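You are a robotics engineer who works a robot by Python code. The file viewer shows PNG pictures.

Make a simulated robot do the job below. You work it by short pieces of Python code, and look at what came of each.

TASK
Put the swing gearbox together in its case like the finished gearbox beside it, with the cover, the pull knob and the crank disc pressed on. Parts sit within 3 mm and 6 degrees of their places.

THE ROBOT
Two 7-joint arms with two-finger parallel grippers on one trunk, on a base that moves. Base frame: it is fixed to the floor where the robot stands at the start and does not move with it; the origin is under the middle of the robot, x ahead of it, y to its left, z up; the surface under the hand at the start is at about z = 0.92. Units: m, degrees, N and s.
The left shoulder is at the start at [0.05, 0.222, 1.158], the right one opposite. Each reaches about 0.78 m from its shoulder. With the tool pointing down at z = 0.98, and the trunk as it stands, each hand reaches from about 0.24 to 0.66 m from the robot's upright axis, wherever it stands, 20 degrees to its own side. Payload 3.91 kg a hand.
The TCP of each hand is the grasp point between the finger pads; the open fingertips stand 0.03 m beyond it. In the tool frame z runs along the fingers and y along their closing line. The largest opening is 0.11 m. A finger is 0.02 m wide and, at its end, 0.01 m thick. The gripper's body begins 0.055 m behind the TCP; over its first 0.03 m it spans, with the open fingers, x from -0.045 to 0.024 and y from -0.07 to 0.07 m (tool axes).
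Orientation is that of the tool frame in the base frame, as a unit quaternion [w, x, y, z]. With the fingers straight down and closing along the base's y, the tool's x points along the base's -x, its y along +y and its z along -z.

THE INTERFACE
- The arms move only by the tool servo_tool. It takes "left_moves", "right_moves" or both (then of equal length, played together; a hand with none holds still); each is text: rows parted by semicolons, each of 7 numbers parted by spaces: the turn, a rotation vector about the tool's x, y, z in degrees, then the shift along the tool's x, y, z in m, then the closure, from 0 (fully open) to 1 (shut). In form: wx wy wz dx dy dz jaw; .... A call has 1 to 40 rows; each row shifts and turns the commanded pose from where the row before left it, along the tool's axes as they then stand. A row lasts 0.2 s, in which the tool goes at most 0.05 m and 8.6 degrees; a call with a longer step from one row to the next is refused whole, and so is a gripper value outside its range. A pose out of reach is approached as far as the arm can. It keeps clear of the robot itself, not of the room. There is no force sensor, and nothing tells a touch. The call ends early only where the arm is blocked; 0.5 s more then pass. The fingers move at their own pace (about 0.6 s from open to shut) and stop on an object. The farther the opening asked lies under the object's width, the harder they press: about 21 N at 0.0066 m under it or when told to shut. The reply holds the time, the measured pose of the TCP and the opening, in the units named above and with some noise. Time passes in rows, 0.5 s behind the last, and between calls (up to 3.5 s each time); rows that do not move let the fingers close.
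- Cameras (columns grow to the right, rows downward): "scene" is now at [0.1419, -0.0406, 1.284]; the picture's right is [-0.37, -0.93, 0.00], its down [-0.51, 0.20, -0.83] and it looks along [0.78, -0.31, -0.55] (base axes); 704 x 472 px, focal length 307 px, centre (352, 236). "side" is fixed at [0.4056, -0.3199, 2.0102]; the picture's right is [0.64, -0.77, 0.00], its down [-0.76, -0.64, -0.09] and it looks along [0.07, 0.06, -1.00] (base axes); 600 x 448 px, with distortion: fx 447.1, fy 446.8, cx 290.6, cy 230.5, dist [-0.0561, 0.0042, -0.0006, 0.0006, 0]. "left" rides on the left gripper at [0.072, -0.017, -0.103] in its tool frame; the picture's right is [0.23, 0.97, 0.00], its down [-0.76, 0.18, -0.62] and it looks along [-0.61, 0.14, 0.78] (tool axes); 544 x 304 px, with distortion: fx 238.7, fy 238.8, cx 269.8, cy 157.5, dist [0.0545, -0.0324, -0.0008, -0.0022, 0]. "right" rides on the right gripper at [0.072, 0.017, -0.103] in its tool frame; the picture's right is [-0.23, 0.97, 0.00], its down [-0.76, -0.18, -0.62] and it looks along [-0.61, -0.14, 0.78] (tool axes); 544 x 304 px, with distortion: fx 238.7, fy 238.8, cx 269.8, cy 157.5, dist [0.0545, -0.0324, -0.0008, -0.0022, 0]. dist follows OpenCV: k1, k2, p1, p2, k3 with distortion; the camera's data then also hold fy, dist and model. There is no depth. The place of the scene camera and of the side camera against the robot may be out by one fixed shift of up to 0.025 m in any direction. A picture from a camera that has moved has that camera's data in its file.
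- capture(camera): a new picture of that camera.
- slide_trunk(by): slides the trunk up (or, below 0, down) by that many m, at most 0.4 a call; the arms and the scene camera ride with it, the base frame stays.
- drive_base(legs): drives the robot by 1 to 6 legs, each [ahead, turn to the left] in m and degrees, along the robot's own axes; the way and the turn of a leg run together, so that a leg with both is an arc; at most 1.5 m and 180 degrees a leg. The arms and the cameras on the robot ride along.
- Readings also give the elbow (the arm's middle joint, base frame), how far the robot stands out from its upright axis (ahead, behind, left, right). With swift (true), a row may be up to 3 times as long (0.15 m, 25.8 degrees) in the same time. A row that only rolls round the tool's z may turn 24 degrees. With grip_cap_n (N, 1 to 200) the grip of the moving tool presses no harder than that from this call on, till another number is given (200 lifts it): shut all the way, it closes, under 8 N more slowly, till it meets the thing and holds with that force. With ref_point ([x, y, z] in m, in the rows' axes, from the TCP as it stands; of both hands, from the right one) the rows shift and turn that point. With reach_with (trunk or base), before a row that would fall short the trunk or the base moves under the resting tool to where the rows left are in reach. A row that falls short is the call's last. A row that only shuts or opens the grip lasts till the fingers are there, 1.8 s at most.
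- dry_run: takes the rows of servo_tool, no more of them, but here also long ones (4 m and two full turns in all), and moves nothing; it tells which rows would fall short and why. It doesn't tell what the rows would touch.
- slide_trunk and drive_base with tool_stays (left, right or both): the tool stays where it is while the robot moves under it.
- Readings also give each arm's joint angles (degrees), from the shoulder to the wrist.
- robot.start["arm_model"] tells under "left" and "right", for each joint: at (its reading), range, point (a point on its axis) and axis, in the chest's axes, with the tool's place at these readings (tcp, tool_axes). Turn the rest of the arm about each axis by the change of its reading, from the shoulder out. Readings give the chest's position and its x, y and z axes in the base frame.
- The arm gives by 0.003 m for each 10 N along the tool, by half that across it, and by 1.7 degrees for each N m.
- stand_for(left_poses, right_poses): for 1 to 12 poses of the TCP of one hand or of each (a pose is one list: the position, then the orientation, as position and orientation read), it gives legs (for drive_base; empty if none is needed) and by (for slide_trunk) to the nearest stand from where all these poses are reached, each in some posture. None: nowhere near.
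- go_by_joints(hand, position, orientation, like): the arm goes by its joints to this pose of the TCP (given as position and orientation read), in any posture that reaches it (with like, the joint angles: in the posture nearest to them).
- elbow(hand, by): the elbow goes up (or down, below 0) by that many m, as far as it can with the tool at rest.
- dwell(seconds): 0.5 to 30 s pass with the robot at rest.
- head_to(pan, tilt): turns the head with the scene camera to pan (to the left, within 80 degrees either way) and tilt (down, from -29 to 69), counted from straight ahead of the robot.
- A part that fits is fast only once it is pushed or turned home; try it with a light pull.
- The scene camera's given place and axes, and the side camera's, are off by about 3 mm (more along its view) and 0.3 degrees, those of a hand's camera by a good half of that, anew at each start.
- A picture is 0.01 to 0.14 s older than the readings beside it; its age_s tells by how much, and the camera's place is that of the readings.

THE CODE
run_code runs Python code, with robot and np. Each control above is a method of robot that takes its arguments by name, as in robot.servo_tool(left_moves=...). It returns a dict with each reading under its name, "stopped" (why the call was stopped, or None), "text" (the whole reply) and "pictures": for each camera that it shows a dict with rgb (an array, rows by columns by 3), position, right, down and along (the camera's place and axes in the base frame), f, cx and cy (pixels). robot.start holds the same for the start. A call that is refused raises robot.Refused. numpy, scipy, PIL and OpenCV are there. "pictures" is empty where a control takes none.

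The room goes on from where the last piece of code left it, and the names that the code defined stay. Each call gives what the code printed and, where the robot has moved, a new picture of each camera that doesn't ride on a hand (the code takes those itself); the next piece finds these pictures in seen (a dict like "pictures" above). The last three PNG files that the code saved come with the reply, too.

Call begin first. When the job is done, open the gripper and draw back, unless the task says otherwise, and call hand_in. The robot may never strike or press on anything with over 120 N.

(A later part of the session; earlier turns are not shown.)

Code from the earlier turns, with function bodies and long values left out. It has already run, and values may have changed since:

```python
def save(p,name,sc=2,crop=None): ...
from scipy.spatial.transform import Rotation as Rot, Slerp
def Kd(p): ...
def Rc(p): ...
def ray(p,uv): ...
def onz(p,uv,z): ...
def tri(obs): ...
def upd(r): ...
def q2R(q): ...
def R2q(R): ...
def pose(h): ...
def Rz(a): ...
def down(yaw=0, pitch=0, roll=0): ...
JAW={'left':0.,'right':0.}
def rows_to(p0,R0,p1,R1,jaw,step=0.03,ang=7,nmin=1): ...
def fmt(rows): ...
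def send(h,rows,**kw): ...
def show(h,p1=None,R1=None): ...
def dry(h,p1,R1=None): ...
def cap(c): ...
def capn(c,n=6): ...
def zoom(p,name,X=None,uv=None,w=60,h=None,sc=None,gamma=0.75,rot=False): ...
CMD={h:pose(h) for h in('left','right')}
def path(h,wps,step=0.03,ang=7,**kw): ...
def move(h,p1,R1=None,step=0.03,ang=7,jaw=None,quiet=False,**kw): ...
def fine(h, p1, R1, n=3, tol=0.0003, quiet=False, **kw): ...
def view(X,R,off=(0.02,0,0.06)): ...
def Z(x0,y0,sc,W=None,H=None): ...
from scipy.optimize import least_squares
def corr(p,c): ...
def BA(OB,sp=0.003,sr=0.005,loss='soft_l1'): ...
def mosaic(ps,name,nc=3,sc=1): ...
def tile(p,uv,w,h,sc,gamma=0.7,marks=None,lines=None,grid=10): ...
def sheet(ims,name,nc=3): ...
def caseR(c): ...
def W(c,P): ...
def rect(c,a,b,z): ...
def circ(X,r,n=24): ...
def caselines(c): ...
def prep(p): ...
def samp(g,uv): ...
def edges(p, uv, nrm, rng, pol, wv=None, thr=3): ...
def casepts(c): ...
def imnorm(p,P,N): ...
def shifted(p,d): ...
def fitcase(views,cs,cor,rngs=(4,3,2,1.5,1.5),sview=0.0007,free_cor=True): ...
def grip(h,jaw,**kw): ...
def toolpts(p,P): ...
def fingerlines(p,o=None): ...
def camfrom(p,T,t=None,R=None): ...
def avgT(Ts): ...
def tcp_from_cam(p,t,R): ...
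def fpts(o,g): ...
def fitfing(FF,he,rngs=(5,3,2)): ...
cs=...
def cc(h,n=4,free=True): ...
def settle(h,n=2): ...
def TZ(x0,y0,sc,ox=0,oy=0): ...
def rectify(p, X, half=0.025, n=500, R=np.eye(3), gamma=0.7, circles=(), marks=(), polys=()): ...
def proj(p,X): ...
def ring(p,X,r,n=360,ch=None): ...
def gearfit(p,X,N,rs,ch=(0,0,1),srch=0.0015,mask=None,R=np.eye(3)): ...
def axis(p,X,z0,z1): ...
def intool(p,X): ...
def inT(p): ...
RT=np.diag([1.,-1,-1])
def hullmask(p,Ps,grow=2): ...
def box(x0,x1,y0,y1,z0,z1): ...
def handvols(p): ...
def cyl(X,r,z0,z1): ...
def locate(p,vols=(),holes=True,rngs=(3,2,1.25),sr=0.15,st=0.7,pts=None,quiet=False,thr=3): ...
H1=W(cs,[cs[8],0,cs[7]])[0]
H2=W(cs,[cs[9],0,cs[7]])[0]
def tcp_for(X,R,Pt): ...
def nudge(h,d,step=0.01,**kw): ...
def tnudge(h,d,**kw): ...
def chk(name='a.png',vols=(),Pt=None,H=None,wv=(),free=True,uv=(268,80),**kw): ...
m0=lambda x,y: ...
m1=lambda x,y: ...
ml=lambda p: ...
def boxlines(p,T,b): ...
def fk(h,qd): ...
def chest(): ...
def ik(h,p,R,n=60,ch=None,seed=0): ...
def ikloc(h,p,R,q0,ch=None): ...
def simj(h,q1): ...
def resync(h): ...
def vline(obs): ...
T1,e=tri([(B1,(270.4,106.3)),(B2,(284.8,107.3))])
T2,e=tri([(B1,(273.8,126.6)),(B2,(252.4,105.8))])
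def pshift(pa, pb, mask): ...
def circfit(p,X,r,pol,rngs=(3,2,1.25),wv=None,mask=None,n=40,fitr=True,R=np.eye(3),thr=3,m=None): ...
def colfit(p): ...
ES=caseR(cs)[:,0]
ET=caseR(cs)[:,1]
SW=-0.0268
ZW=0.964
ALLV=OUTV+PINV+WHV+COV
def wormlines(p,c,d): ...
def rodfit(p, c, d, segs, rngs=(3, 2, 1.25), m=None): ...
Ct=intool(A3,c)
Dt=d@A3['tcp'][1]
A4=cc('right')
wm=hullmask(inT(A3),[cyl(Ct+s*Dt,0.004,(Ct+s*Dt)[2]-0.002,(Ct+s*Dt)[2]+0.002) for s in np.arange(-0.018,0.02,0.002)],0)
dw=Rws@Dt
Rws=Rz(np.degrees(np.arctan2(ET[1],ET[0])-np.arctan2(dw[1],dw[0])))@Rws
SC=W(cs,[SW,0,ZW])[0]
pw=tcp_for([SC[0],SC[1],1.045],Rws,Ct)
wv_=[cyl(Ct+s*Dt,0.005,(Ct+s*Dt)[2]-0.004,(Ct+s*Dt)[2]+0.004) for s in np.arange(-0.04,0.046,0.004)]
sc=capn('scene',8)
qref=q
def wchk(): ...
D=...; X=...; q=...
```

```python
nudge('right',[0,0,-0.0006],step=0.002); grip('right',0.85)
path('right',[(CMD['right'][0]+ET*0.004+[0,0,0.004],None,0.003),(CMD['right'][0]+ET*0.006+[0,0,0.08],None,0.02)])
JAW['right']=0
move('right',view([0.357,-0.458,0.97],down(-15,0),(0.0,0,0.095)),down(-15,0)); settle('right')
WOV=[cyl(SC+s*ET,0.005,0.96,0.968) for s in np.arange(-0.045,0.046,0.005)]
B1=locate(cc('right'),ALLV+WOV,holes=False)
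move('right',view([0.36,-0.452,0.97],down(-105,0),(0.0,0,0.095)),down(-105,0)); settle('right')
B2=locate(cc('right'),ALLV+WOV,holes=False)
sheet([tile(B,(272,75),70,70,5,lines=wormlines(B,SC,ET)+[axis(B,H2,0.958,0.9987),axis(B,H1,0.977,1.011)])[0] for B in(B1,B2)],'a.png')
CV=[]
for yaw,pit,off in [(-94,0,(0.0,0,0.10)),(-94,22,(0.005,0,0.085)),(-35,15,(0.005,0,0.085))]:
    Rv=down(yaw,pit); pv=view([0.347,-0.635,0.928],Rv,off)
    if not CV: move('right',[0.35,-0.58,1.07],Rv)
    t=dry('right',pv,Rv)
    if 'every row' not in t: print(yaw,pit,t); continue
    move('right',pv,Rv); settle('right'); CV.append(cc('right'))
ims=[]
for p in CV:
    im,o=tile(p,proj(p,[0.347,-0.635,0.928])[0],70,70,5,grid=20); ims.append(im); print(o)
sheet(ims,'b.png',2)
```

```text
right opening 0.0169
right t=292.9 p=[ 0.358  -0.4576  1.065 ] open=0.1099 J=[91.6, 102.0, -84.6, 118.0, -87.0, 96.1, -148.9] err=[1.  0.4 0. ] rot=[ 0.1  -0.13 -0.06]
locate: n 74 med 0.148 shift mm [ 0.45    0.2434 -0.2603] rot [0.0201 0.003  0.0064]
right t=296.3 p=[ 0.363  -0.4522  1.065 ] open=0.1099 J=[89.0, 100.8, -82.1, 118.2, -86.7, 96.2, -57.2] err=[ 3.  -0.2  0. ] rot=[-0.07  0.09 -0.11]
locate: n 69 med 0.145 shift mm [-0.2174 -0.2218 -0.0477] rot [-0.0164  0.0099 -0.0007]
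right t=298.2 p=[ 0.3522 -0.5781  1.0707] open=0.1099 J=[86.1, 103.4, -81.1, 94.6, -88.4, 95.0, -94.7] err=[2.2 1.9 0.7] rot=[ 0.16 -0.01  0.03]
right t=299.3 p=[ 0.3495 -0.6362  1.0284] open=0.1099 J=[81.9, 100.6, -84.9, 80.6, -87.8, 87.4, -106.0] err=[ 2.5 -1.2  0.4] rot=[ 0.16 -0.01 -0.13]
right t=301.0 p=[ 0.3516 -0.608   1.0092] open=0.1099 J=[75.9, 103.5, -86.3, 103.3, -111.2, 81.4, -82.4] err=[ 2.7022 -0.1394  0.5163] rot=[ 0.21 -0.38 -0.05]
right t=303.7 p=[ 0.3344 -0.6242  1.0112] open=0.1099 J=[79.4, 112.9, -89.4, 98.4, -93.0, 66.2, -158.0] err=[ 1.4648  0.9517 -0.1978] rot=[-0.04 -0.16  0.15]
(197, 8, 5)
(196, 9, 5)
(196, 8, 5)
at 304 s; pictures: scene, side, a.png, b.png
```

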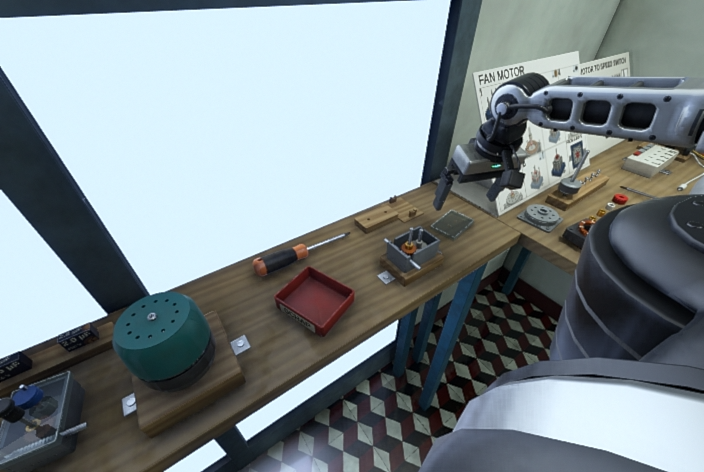

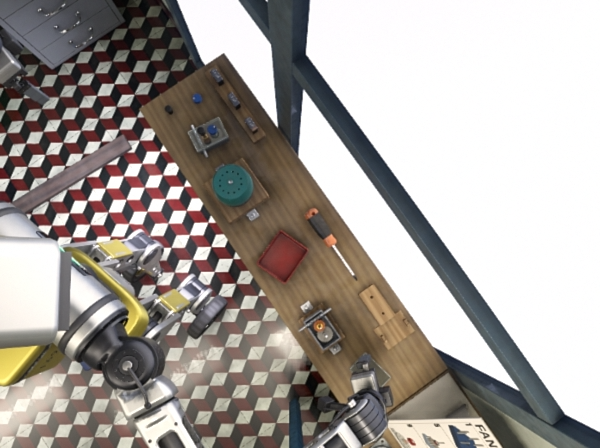

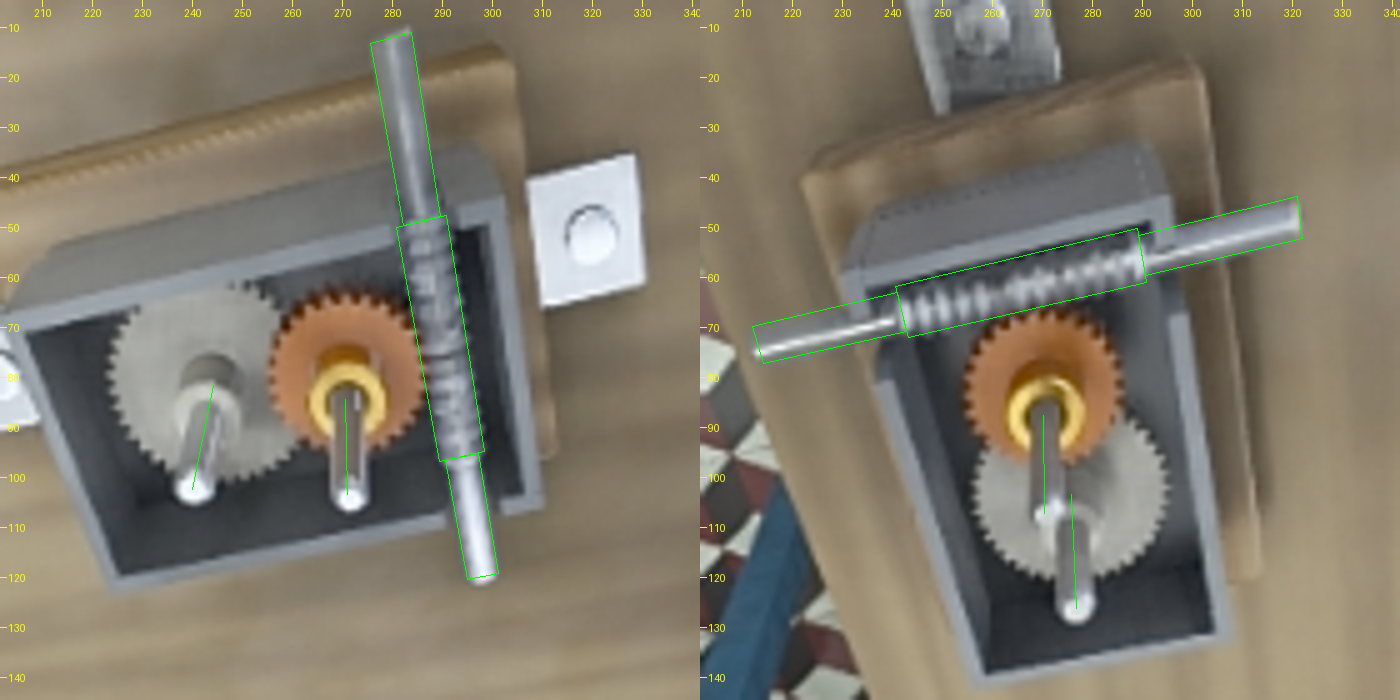

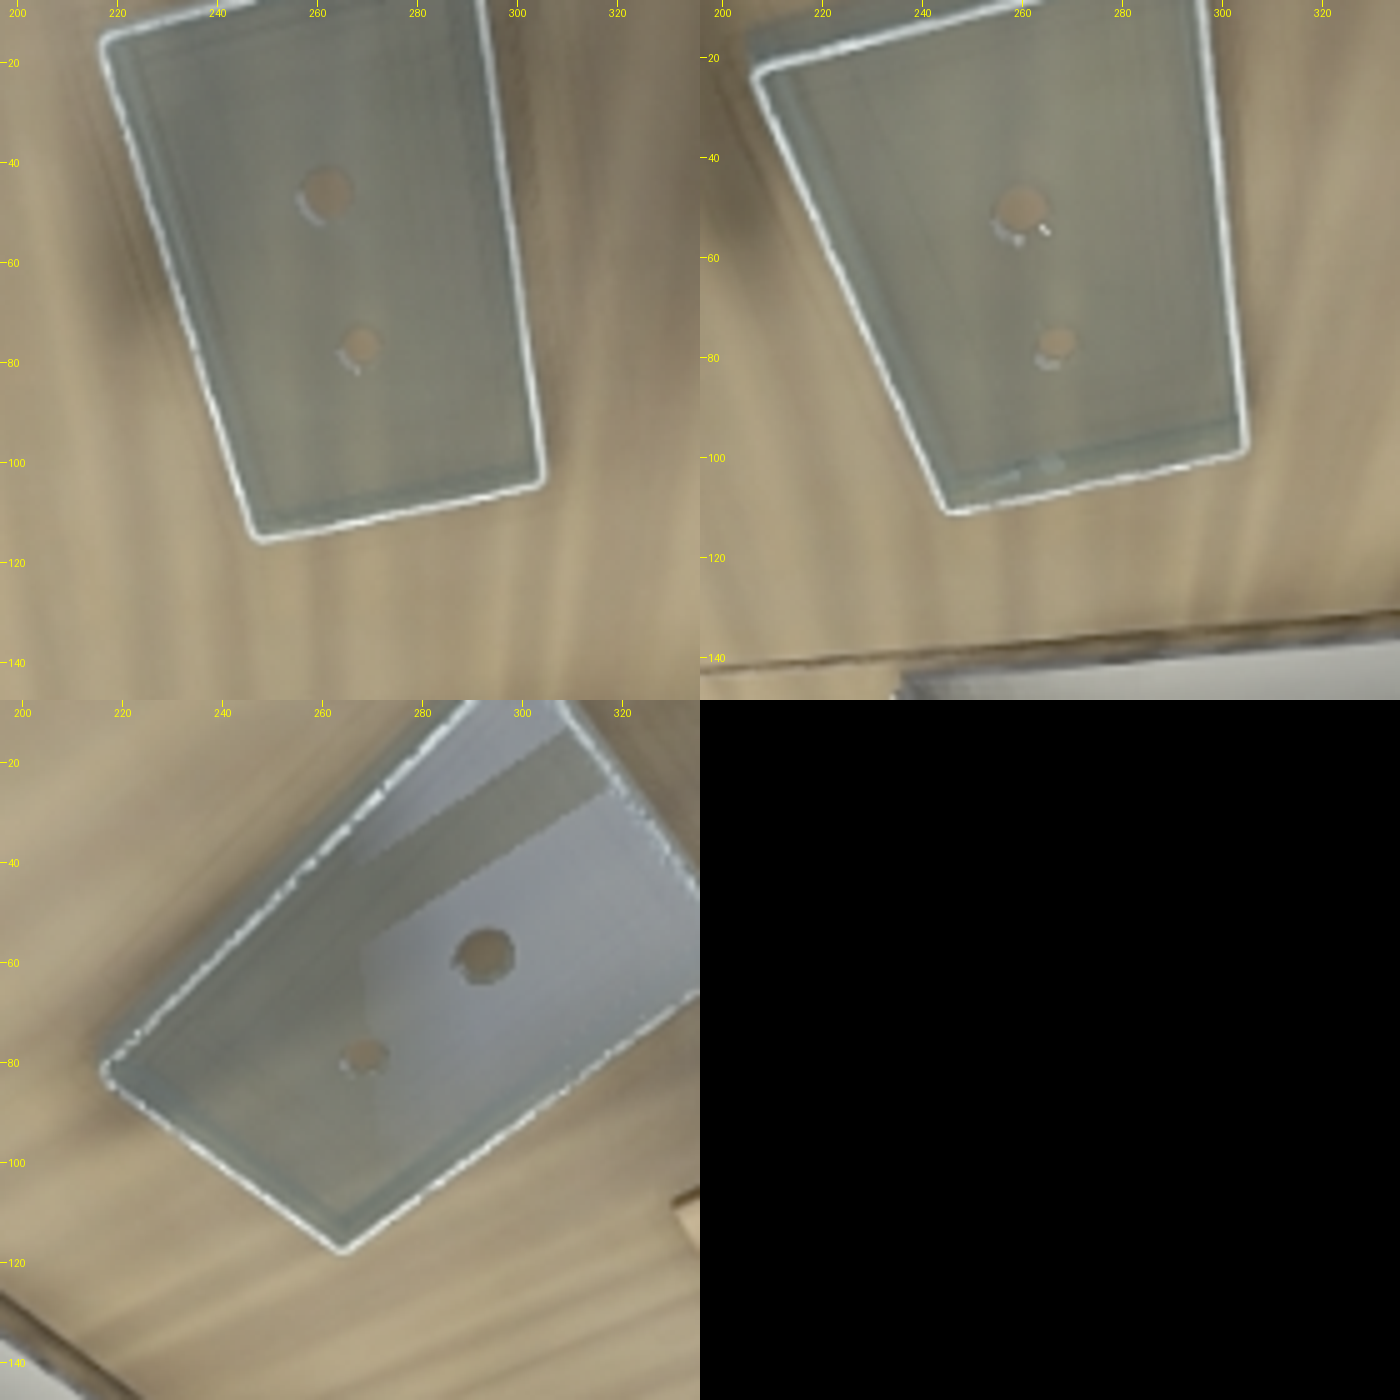

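```python
Rv=down(-94); move('right',[0.348,-0.60,1.04],Rv); settle('right'); CV.append(cc('right'))
u0=TZ(197,8,5);u1=TZ(196,9,5,700);u2=TZ(196,8,5,0,700)
OC={'big':[(CV[0],u0(327,194)),(CV[1],u1(1021,211)),(CV[2],u2(486,957))],'small':[(CV[0],u0(362,347)),(CV[1],u1(1057,345)),(CV[2],u2(365,1057))],
'c1':[(CV[0],u0(256,543)),(CV[1],u1(946,515)),(CV[2],u2(100,1072))],'c2':[(CV[0],u0(545,485)),(CV[1],u1(1247,450)),(CV[2],u2(342,1254))],'c3':[(CV[0],u0(101,39)),(CV[1],u1(753,72))]}
K_={}
for k,o in OC.items(): K_[k],e=tri(o); print(k,K_[k],np.array(e).ravel())
def ridge(p,uv,nrm,rng,thr=4):
    g=prep(p); s=np.arange(-rng-2,rng+2.01,0.25); P=uv[:,None,:]+s[None,:,None]*nrm[:,None,:]; tn=np.c_[-nrm[:,1],nrm[:,0]][:,None,:]
    v=((samp(g,P)+samp(g,P+tn)+samp(g,P-tn))/3)[...,1:].mean(-1)
    m=v[:,8:-8]-0.5*(v[:,:-16]+v[:,16:]); ss=s[8:-8]; k=m.argmax(1); i=np.arange(len(uv)); kk=k.clip(1,len(ss)-2)
    a,b,c=m[i,kk-1],m[i,kk],m[i,kk+1]; off=(0.5*(a-c)/np.minimum(a-2*b+c,-1e-6)).clip(-1,1)
    ok=(k==kk)&(b>thr)&(uv[:,0]>4)&(uv[:,0]<539)&(uv[:,1]>4)&(uv[:,1]<299)
    return uv+(ss[kk]+off*0.25)[:,None]*nrm,ok
def covloc(a,b):
    P=[];N=[]
    for sg in(1,-1):
        for s in np.linspace(-0.9,0.9,24): P.append([s*a,sg*b,0]);N.append([0,sg,0])
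        for s in np.linspace(-0.88,0.88,16): P.append([sg*a,s*b,0]);N.append([sg,0,0])
    return np.array(P),np.array(N,float)
def fitcov(views,x,rngs=(4,2.5,1.5),fix=()):
    # x: cx,cy,z,yaw,a,b ; per view shifts
    nv=len(views); x0=np.array(x); x=np.r_[x,np.zeros(3*nv)]
    def pts(x):
        P,N=covloc(x[4],x[5]); R=Rz(np.degrees(x[3])); return P@R.T+x[:3],N@R.T
    ms=[hullmask(p,handvols(p),3) for p in views]
    for rng in rngs:
        P,N=pts(x); E=[]
        for i,p in enumerate(views):
            prep(p); q=shifted(p,x[6+3*i:9+3*i]); uv,n=imnorm(q,P,N); e,ok=ridge(q,uv,n,rng); iu=uv.round().astype(int); ok&=ms[i][iu[:,1].clip(0,303),iu[:,0].clip(0,543)]==0; E.append((e,n,ok))
        def res(x):
            P=pts(x)[0]; r=np.concatenate([((proj(shifted(p,x[6+3*i:9+3*i]),P)-e)*n).sum(1)[ok] for i,(p,(e,n,ok)) in enumerate(zip(views,E))]); f=0.5
            return np.r_[np.sign(r)*f*np.sqrt(np.log1p((r/f)**2)),x[6:]/(0.0004 if nv>1 else 1e-6)*0.5,[(x[k]-x0[k])*1e6 for k in fix]]
        s=least_squares(res,x,x_scale=0.001); x=s.x
    print('cover',x[:3],np.degrees(x[3]).round(2),x[4:6]*1000,'med',np.median(abs(s.fun)).round(2),'n',len(s.fun)); return x[:6],[shifted(p,x[6+3*i:9+3*i]) for i,p in enumerate(views)]
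ax=K_['c3']-K_['c1']; c0=(K_['c3']+K_['c2'])/2
cv_,cvc=fitcov(CV,[*c0,np.arctan2(ax[1],ax[0]),0.0405,0.0265])
Rcv=Rz(np.degrees(cv_[3]))
sheet([rectify(p,cv_[:3],0.045,700,Rcv,marks=[cv_[:3]+Rcv@[s,0,0] for s in(cs[8],cs[9],0)]) for p in cvc],'a.png',2)
```

```text
right t=306.3 p=[ 0.3491 -0.5993  1.0397] open=0.1099 J=[77.2, 103.3, -79.2, 90.2, -87.0, 88.2, -98.9] err=[ 1.1  0.7 -0.3] rot=[ 0.08 -0.08  0.11]
big [ 0.3506 -0.6101  0.9287] [ 0.1 -0.5  0.4  0.8 -0.2 -0.6]
small [ 0.3485 -0.6344  0.9282] [-0.  -0.6  0.4  0.6 -0.3 -0.3]
c1 [ 0.3186 -0.6631  0.9292] [-0.2 -0.7  0.2  0.1 -0.6  0.4]
c2 [ 0.3731 -0.6681  0.9286] [ 0.3 -0.6  0.1  0.6 -0.3 -0.3]
c3 [ 0.3254 -0.5817  0.9273] [-0.1  0.   0.1 -0. ]
cover [ 0.3492 -0.6243  0.9291] 85.2 [41.3481 27.2392] med 0.08 n 319
at 307 s; pictures: scene, side, a.png
```

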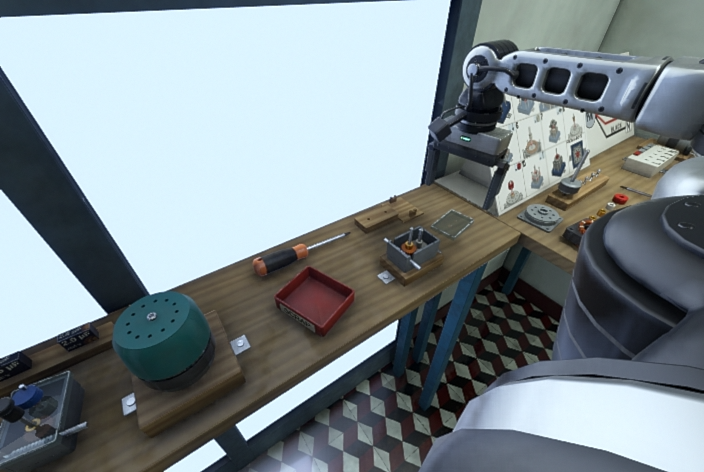

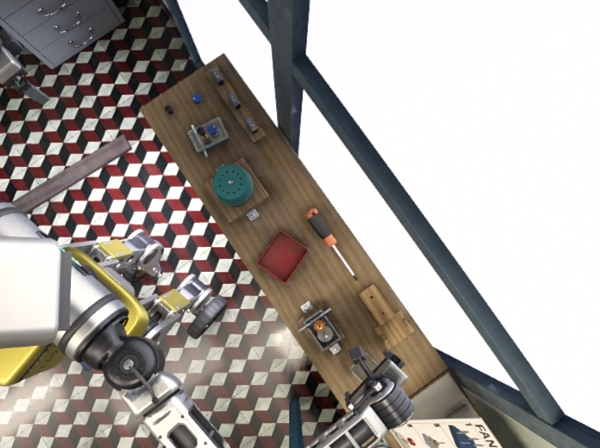

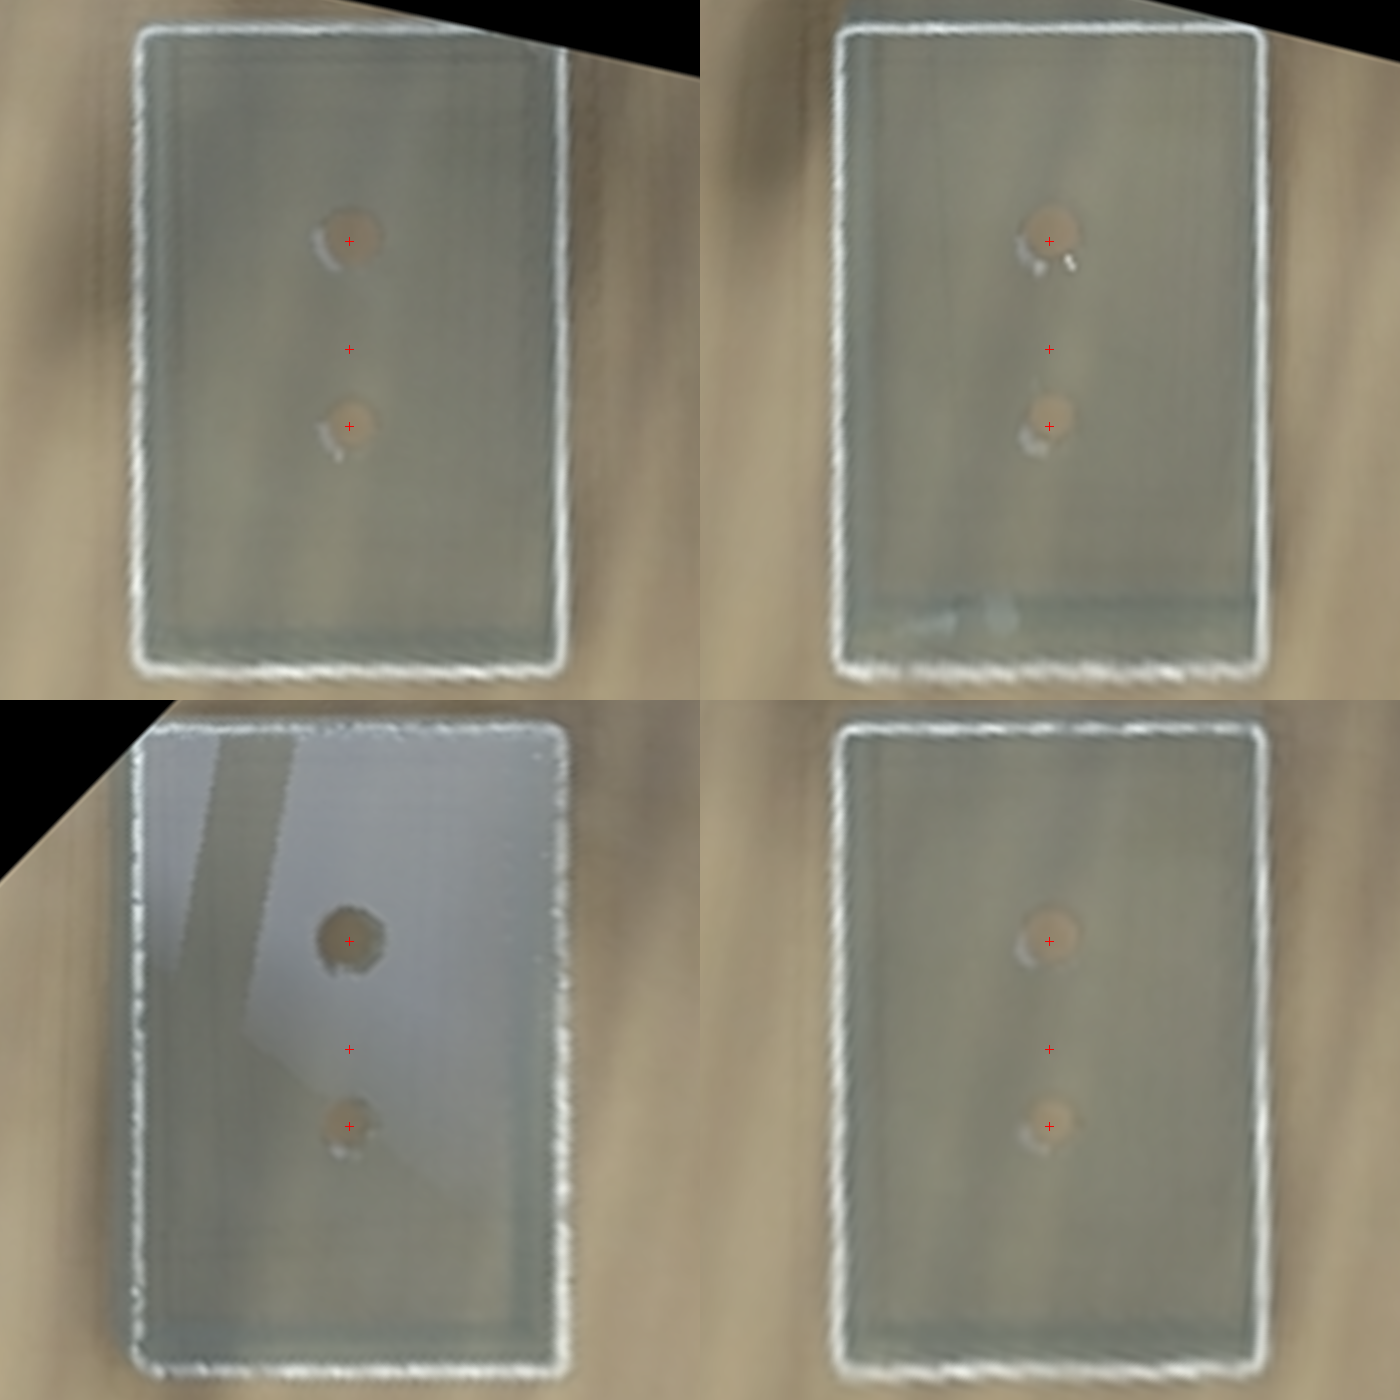

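```python
YC=np.degrees(cs[2])-180
move('right',[0.355,-0.52,1.09],down(-110))
for y in(-170,-230,YC): move('right',[0.357,-0.47,1.08],down(y),ang=8)
REF=[]
for z in(1.06,1.02):
    move('right',[cs[0],cs[1],z],down(YC)); settle('right'); REF.append(locate(cc('right'),ALLV+WOV,holes=False))
ims=[]
for p in REF:
    im,o=tile(p,(268,75),75,75,5,grid=10,marks=p['used']); ims.append(im); print(o)
sheet(ims,'a.png',2)
```

```text
right t=308.0 p=[ 0.3555 -0.5194  1.09  ] open=0.1099 J=[78.6, 103.7, -70.1, 106.2, -85.0, 97.8, -66.6] err=[0.5 0.6 0. ] rot=[-0.07  0.09 -0.11]
right t=310.0 p=[ 0.358  -0.4695  1.0811] open=0.1099 J=[77.6, 102.8, -70.2, 115.6, -84.3, 95.7, 3.9] err=[1.  0.5 1.1] rot=[-0.23 -0.02 -0.36]
right t=312.0 p=[ 0.3585 -0.4696  1.0808] open=0.1099 J=[78.1, 102.6, -70.8, 115.5, -84.5, 95.8, 63.8] err=[1.5 0.4 0.8] rot=[-0.15 -0.06 -0.31]
right t=313.7 p=[ 0.3591 -0.4691  1.0809] open=0.1099 J=[74.5, 102.8, -67.8, 115.4, -83.9, 94.9, 119.1] err=[2.1 0.9 0.9] rot=[-0.07  0.09 -0.32]
right t=314.3 p=[ 0.3575 -0.4641  1.0602] open=0.1099 J=[72.6, 102.9, -69.2, 116.7, -84.9, 91.7, 120.0] err=[-0.2681  1.4435  0.2   ] rot=[-0.09 -0.07 -0.06]
locate: n 72 med 0.196 shift mm [0.912  0.7793 0.6863] rot [ 0.0516 -0.0353  0.0118]
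right t=315.7 p=[ 0.3598 -0.4643  1.0211] open=0.1099 J=[68.8, 102.8, -75.5, 116.9, -88.7, 82.5, 120.0] err=[2.0319 1.2435 1.1   ] rot=[ 0.    0.   -0.06]
locate: n 60 med 0.133 shift mm [-0.1758  0.2216  0.5543] rot [ 0.0237  0.0102 -0.0082]
(193, 0, 5)
(193, 0, 5)
at 316 s; pictures: scene, side, a.png
```

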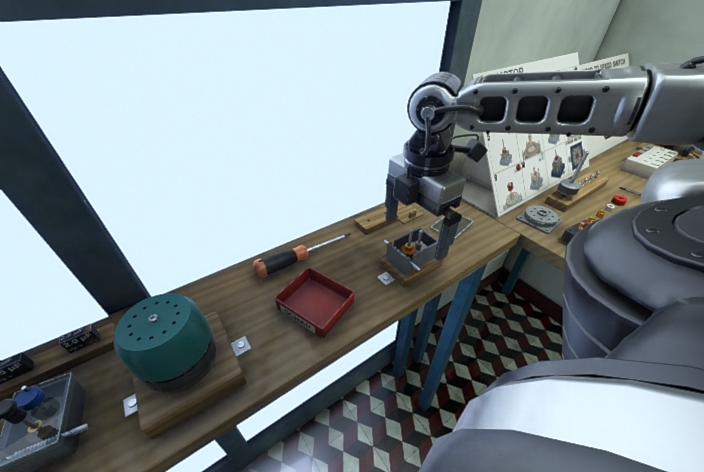

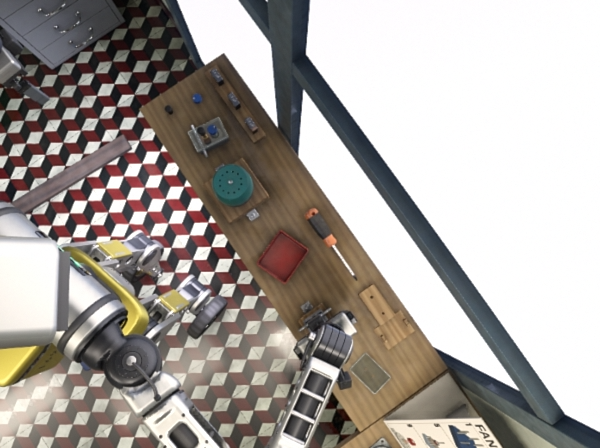

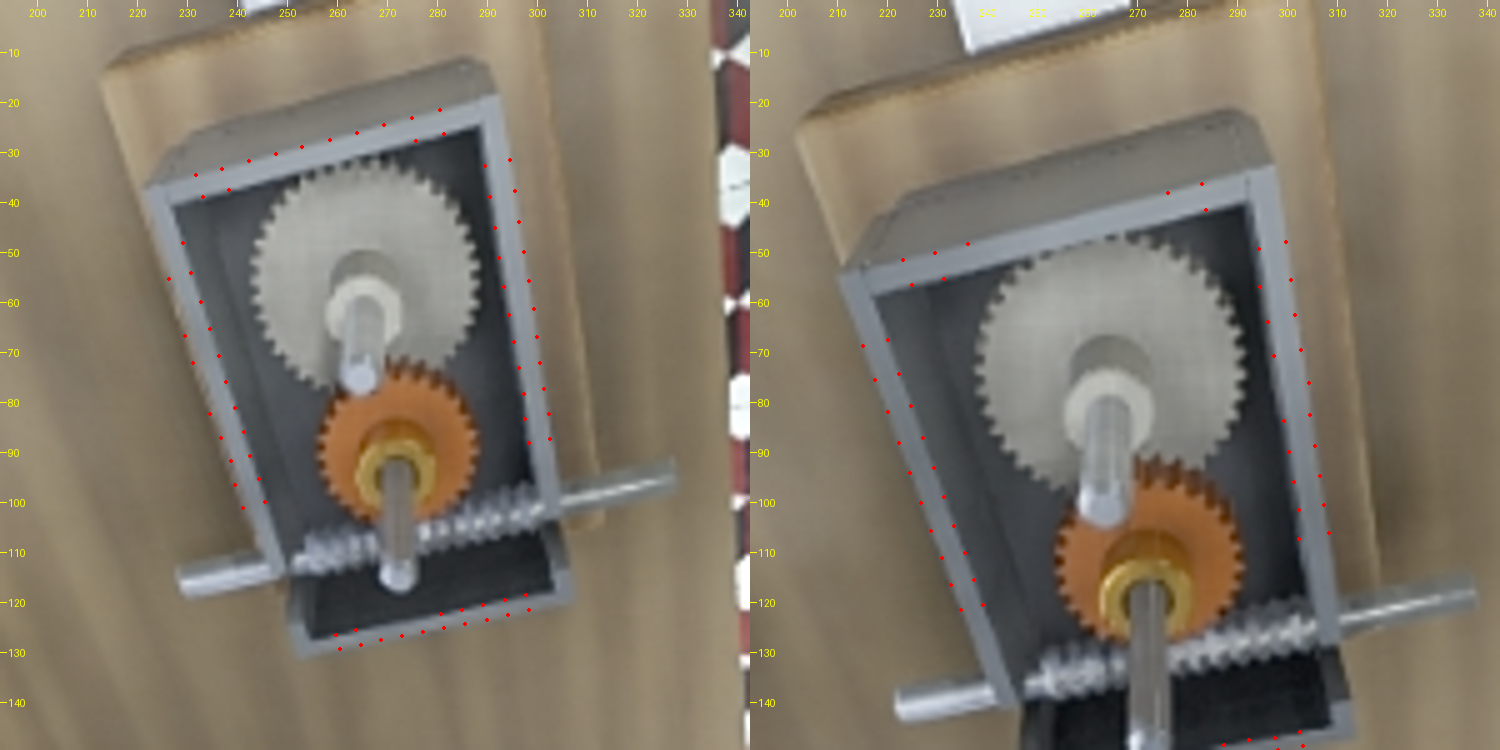

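```python
def mkmarks(p,segs):
    P=[];N=[]
    for a,b,z,n in segs:
        a,b=np.array(a,float),np.array(b,float); uv=a+np.linspace(0,1,n)[:,None]*(b-a); t=(b-a)/np.linalg.norm(b-a); nn=np.tile([t[1],-t[0]],(n,1))
        e,ok,bb=edges(p,uv,nn,2,0,thr=2); Q=np.array([onz(p,u,z) for u in e[ok]])
        c=Q.mean(0); d=np.linalg.svd(Q-c)[2][0]; r=(Q-c)@np.cross([0,0,1],d); print(ok.sum(),(r*1000).std().round(2),d,(c-[cs[0],cs[1],0])@ES,(c-[cs[0],cs[1],0])@ET)
        for s in(Q-c)@d: P.append(c+s*d); N.append(np.cross([0,0,1],d))
    return np.array(P),np.array(N),np.zeros(len(P))
LM=mkmarks(REF[1],[((228,37),(285,22),0.941,14),((203,29),(210,48),0.939,8),((305,8),(315.5,90),0.939,16),((238,9.5),(258,5),0.922,8)])
for p in REF: locate(p,pts=LM)
move('right',[0.357,-0.47,1.08],down(YC))
for y in(-230,-170,-110): move('right',[0.355,-0.50,1.08],down(y),ang=8,quiet=True)
Rc_=down(np.degrees(cv_[3])-180)
move('right',[cv_[0],cv_[1],1.06],Rc_,jaw=0.33); move('right',[cv_[0],cv_[1],0.975],Rc_); settle('right')
A1=cc('right'); x,_=fitcov([A1],cv_,fix=(2,4,5)); print(intool(A1,x[:3])*1000,np.degrees(np.arcsin(Rz(np.degrees(x[3]))[:,0]@A1['tcp'][1][:,1])))
def covlines(p,c,R,a=cv_[4],b=cv_[5]): return [proj(p,np.array([[a,b,0],[a,-b,0],[-a,-b,0],[-a,b,0],[a,b,0]])@R.T+c)]
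tile(A1,(268,85),90,80,5,lines=covlines(A1,x[:3],Rz(np.degrees(x[3])))+fingerlines(A1))[0].save('a.png')
```

```text
14 0.07 [-0.9642  0.2651  0.    ] 0.03854328752371269 -0.0004205161851653826
8 0.04 [0.2668 0.9637 0.    ] 0.04027250854948095 0.0353708319745294
16 0.23 [0.2463 0.9692 0.    ] 0.01629288065387123 -0.03474396032956759
8 0.07 [-0.9658  0.2593  0.    ] 0.05010558558910438 0.00331286554104464
locate: n 37 med 0.059 shift mm [0.067  0.0272 0.0168] rot [ 0.0004 -0.005   0.0077]
locate: n 46 med 0.089 shift mm [ 0.0055  0.0022 -0.0133] rot [-0.0003 -0.0002 -0.0081]
right t=317.1 p=[ 0.358  -0.4686  1.0811] open=0.1099 J=[72.2, 103.4, -66.5, 115.8, -83.7, 93.7, 118.8] err=[1.  1.4 1.1] rot=[ 0.    0.   -0.06]
right t=324.2 p=[ 0.3506 -0.6239  1.0614] open=0.0739 J=[64.8, 102.0, -66.5, 83.0, -84.6, 89.7, -103.3] err=[1.3975 0.3876 1.4   ] rot=[0.25 0.23 0.02]
right t=325.3 p=[ 0.3508 -0.6233  0.9763] open=0.0739 J=[58.8, 99.9, -76.9, 82.2, -82.1, 73.5, -103.4] err=[1.5975 0.9876 1.3   ] rot=[ 0.17  0.16 -0.06]
cover [ 0.3492 -0.624   0.9291] 85.11 [41.3481 27.2392] med 0.13 n 86
[-0.7649 -0.5747 46.5878] 0.06238379928315335
at 326 s; pictures: scene, side, a.png
```

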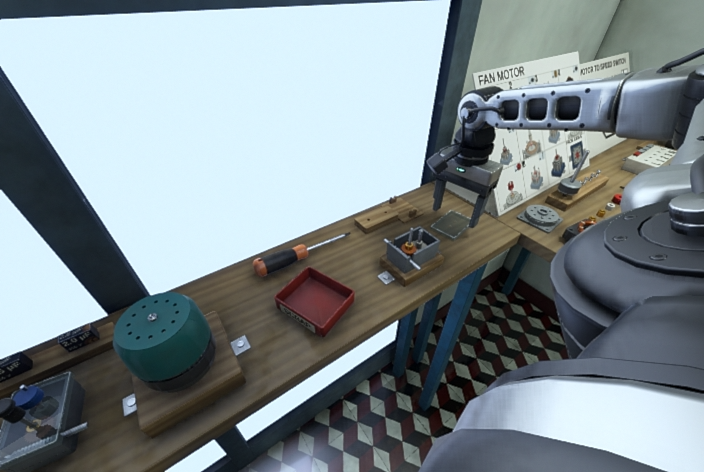

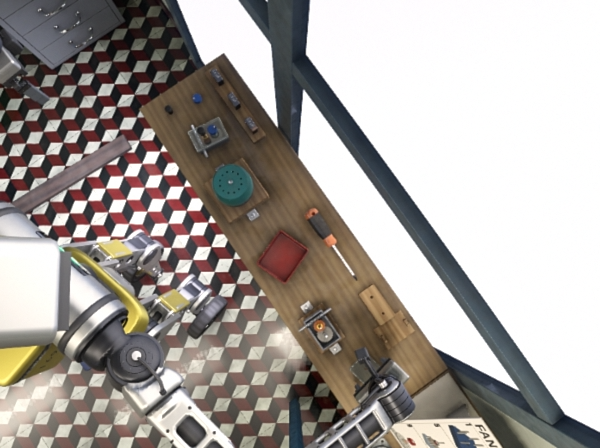

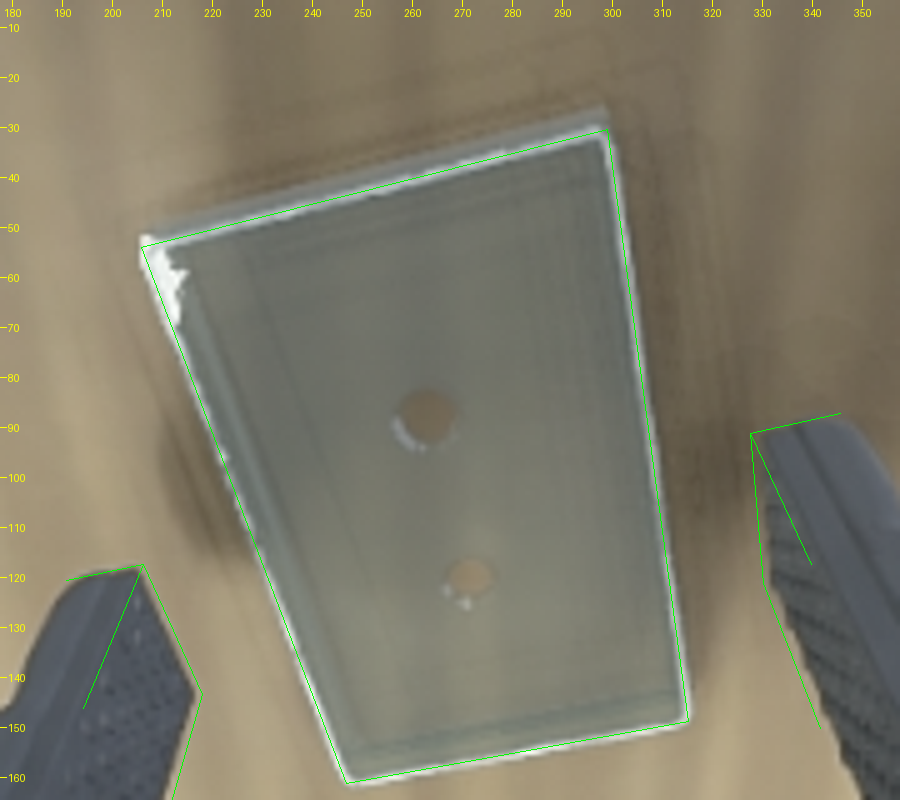

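```python
tnudge('right',[-0.0006,-0.0005,0.0238],step=0.008)
A2=cc('right'); x,_=fitcov([A2],cv_,fix=(4,5)); print(intool(A2,x[:3])*1000); show('right',*CMD['right'])
grip('right',0.46); grip('right',1.0,grip_cap_n=22)
A3=cc('right')
def covhand(p,x0=None,st=(1,1,0.5),sr=(0.5,1.5,1),quiet=False,rngs=(3,2,1.25)):
    # pose of the cover's top in the tool frame; local x=+s, z up
    q=inT(p); prep(p); q['g']=p['g']; P,N=covloc(cv_[4],cv_[5]); m=hullmask(q,handvols(q),2); c0,R0=x0
    f=lambda x:(c0+x[:3],R0@Rot.from_rotvec(x[3:]).as_matrix()); x=np.zeros(6)
    for rng in rngs:
        c,R=f(x); uv,n=imnorm(q,P@R.T+c,N@R.T); e,ok=ridge(q,uv,n,rng); iu=uv.round().astype(int); ok&=m[iu[:,1].clip(0,303),iu[:,0].clip(0,543)]==0
        def res(x):
            c,R=f(x); r=((proj(q,P@R.T+c)-e)*n).sum(1)[ok]
            return np.r_[np.sign(r)*0.4*np.sqrt(np.log1p((r/0.4)**2)),x[:3]*1000/st*0.4,np.degrees(x[3:])/sr*0.4]
        s=least_squares(res,x,x_scale=0.001); x=s.x
    c,R=f(x)
    if not quiet: print('cover in tool',c*1000,'rot',Rot.from_matrix(RT.T@R).as_rotvec(degrees=True).round(2),'n',ok.sum(),'med',np.median(abs(s.fun[:-6])).round(2))
    return c,R
CH=(intool(A2,x[:3])*[1,0,1],RT)
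covhand(A2,CH); CH3=covhand(A3,CH)
p0=CMD['right'][0]
path('right',[(p0+[0,0,0.01],None,0.005),(p0+[0,0,0.06],None,0.02)]); settle('right')
A4=cc('right'); CH4=covhand(A4,CH)
sheet([tile(p,(268,105),80,85,5,lines=covlines(inT(p),*c))[0] for p,c in((A3,CH3),(A4,CH4))],'a.png')
```

```text
cover [ 0.3498 -0.6238  0.929 ] 85.2 [41.3481 27.2392] med 0.11 n 84
[ 0.6233  0.2488 22.6273]
right t=327.2 p=[ 0.3505 -0.6236  0.9523] open=0.0739 J=[57.0, 98.6, -79.3, 81.0, -81.3, 69.4, -103.9] err=[1.846  1.2436 1.1   ] rot=[0.25 0.23 0.02]
right opening 0.0588
right opening 0.0556
cover in tool [ 0.537   0.2456 22.8316] rot [0.02 0.49 0.01] n 79 med 0.08
cover in tool [ 0.6062  0.1129 22.4979] rot [-0.03  0.39 -0.01] n 58 med 0.09
cover in tool [ 0.6413  0.1633 22.5087] rot [ 0.06  0.21 -0.04] n 57 med 0.12
at 332 s; pictures: scene, side, a.png
```

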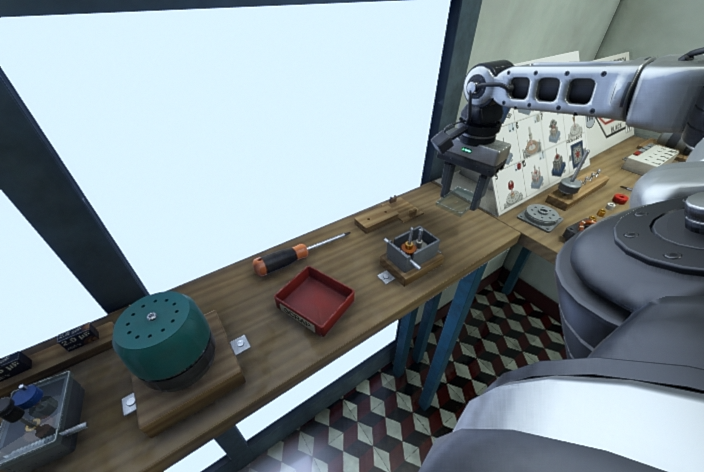

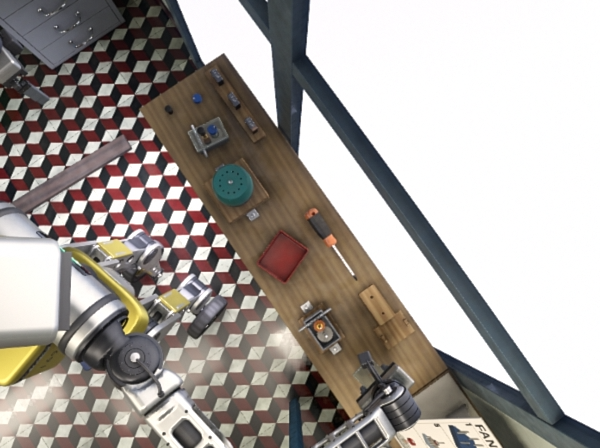

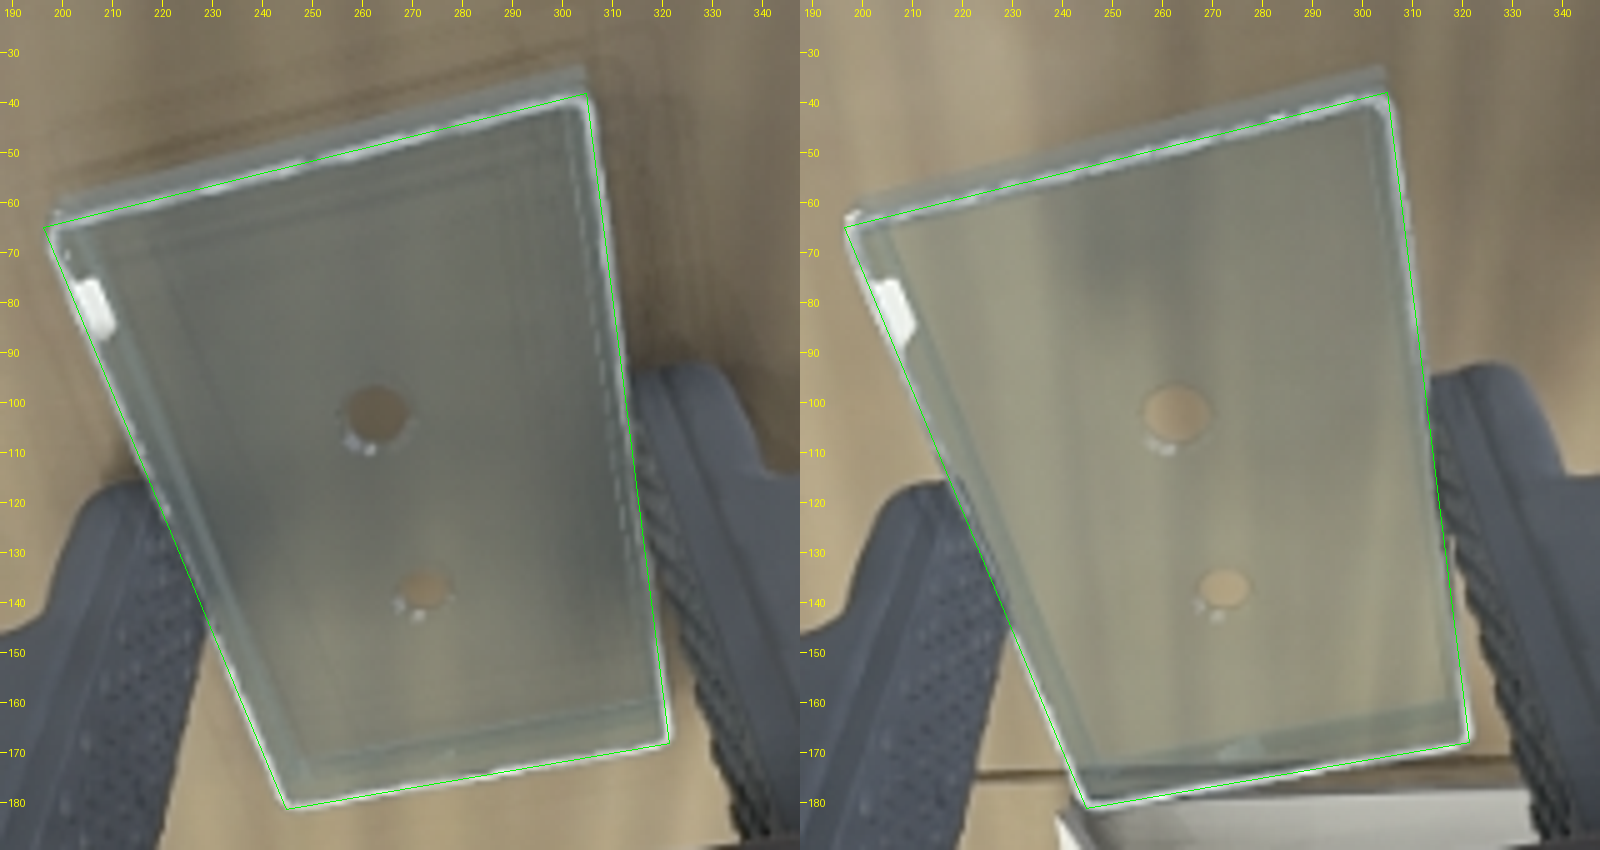

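```python
nudge('right',[0,0.01,0.07],step=0.02)
Kt=np.array([0.00062,0.00015,0.0225]); CH=(Kt,RT); CC=np.array([cs[0],cs[1],cs[3]])
for y,pp in((-130,[0.355,-0.54,1.085]),(-190,[0.357,-0.48,1.085]),(-240,[0.357,-0.47,1.085]),(YC,[0.357,-0.467,1.08])): move('right',pp,down(y),ang=6,quiet=True)
Rk=down(YC); move('right',tcp_for([cs[0],cs[1],1.03],Rk,Kt),Rk); settle('right')
a_,b_=cv_[4],cv_[5]
kv_=[box(sg*a_-0.0035,sg*a_+0.001,-b_,b_,0,0.009)+Kt if sg>0 else box(-a_-0.001,-a_+0.0035,-b_,b_,0,0.009)+Kt for sg in(1,-1)]+[box(-a_,a_,b_-0.003,b_+0.001,0,0.009)+Kt,box(-a_,a_,-b_-0.001,-b_+0.003,0,0.009)+Kt]
cp=casepts(cs); PTS=tuple(np.concatenate([u[:-32],v]) for u,v in zip(cp,LM))
def kchk(name='a.png',free=True):
    p=cc('right',6,free=free); q=locate(p,[toolpts(p,v) for v in kv_]+[cyl(H2,0.004,0.96,1.0),cyl(H1,0.003,0.96,1.012),cyl(H2,0.0185,0.957,0.958)]+WOV,pts=PTS,thr=2,quiet=True)
    c,R=covhand(p,CH,quiet=True); X=toolpts(q,c)[0]; Rw_=q['tcp'][1]@R; o=X-CC
    print('n',len(q['used']),'s,t,z',(np.array([o@ES,o@ET,o[2]])*1000).round(2),'rot',Rot.from_matrix(caseR(cs).T@Rw_).as_rotvec(degrees=True).round(2),'in tool',(c*1000).round(2),'z-cmd',round((q['tcp'][0][2]-CMD['right'][0][2])*1000,2),'read-cmd',round((p['raw'][0][0][2]+p['raw'][1][0][2])*500-CMD['right'][0][2]*1000,2))
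    tile(q,(265,92),80,92,5,lines=[proj(q,l) for l in caselines(cs)[:1]],marks=np.vstack([q['used'],proj(q,[T1,T2])]),gamma=0.8)[0].save(name)
    return q,X,Rw_
q,X,Rw_=kchk()
nudge('right',np.r_[(CC-X)[:2]*0.8,1.017-X[2]],step=0.005); q,X,Rw_=kchk('b.png')
```

```text
right t=342.4 p=[ 0.3593 -0.4643  1.0529] open=0.0556 J=[54.7, 105.0, -57.5, 116.7, -83.1, 84.7, 119.1] err=[1.2229 0.6854 0.4   ] rot=[ 0.09  0.07 -0.06]
n 85 s,t,z [-1.24  0.62 51.43] rot [-0.02  0.22  0.09] in tool [ 0.55  0.15 22.64] z-cmd 0.92 read-cmd 1.54
n 85 s,t,z [-0.16  0.08 37.44] rot [-0.15  0.19  0.11] in tool [ 0.56  0.15 22.59] z-cmd 0.64 read-cmd 0.68
at 344 s; pictures: scene, side, a.png, b.png
```

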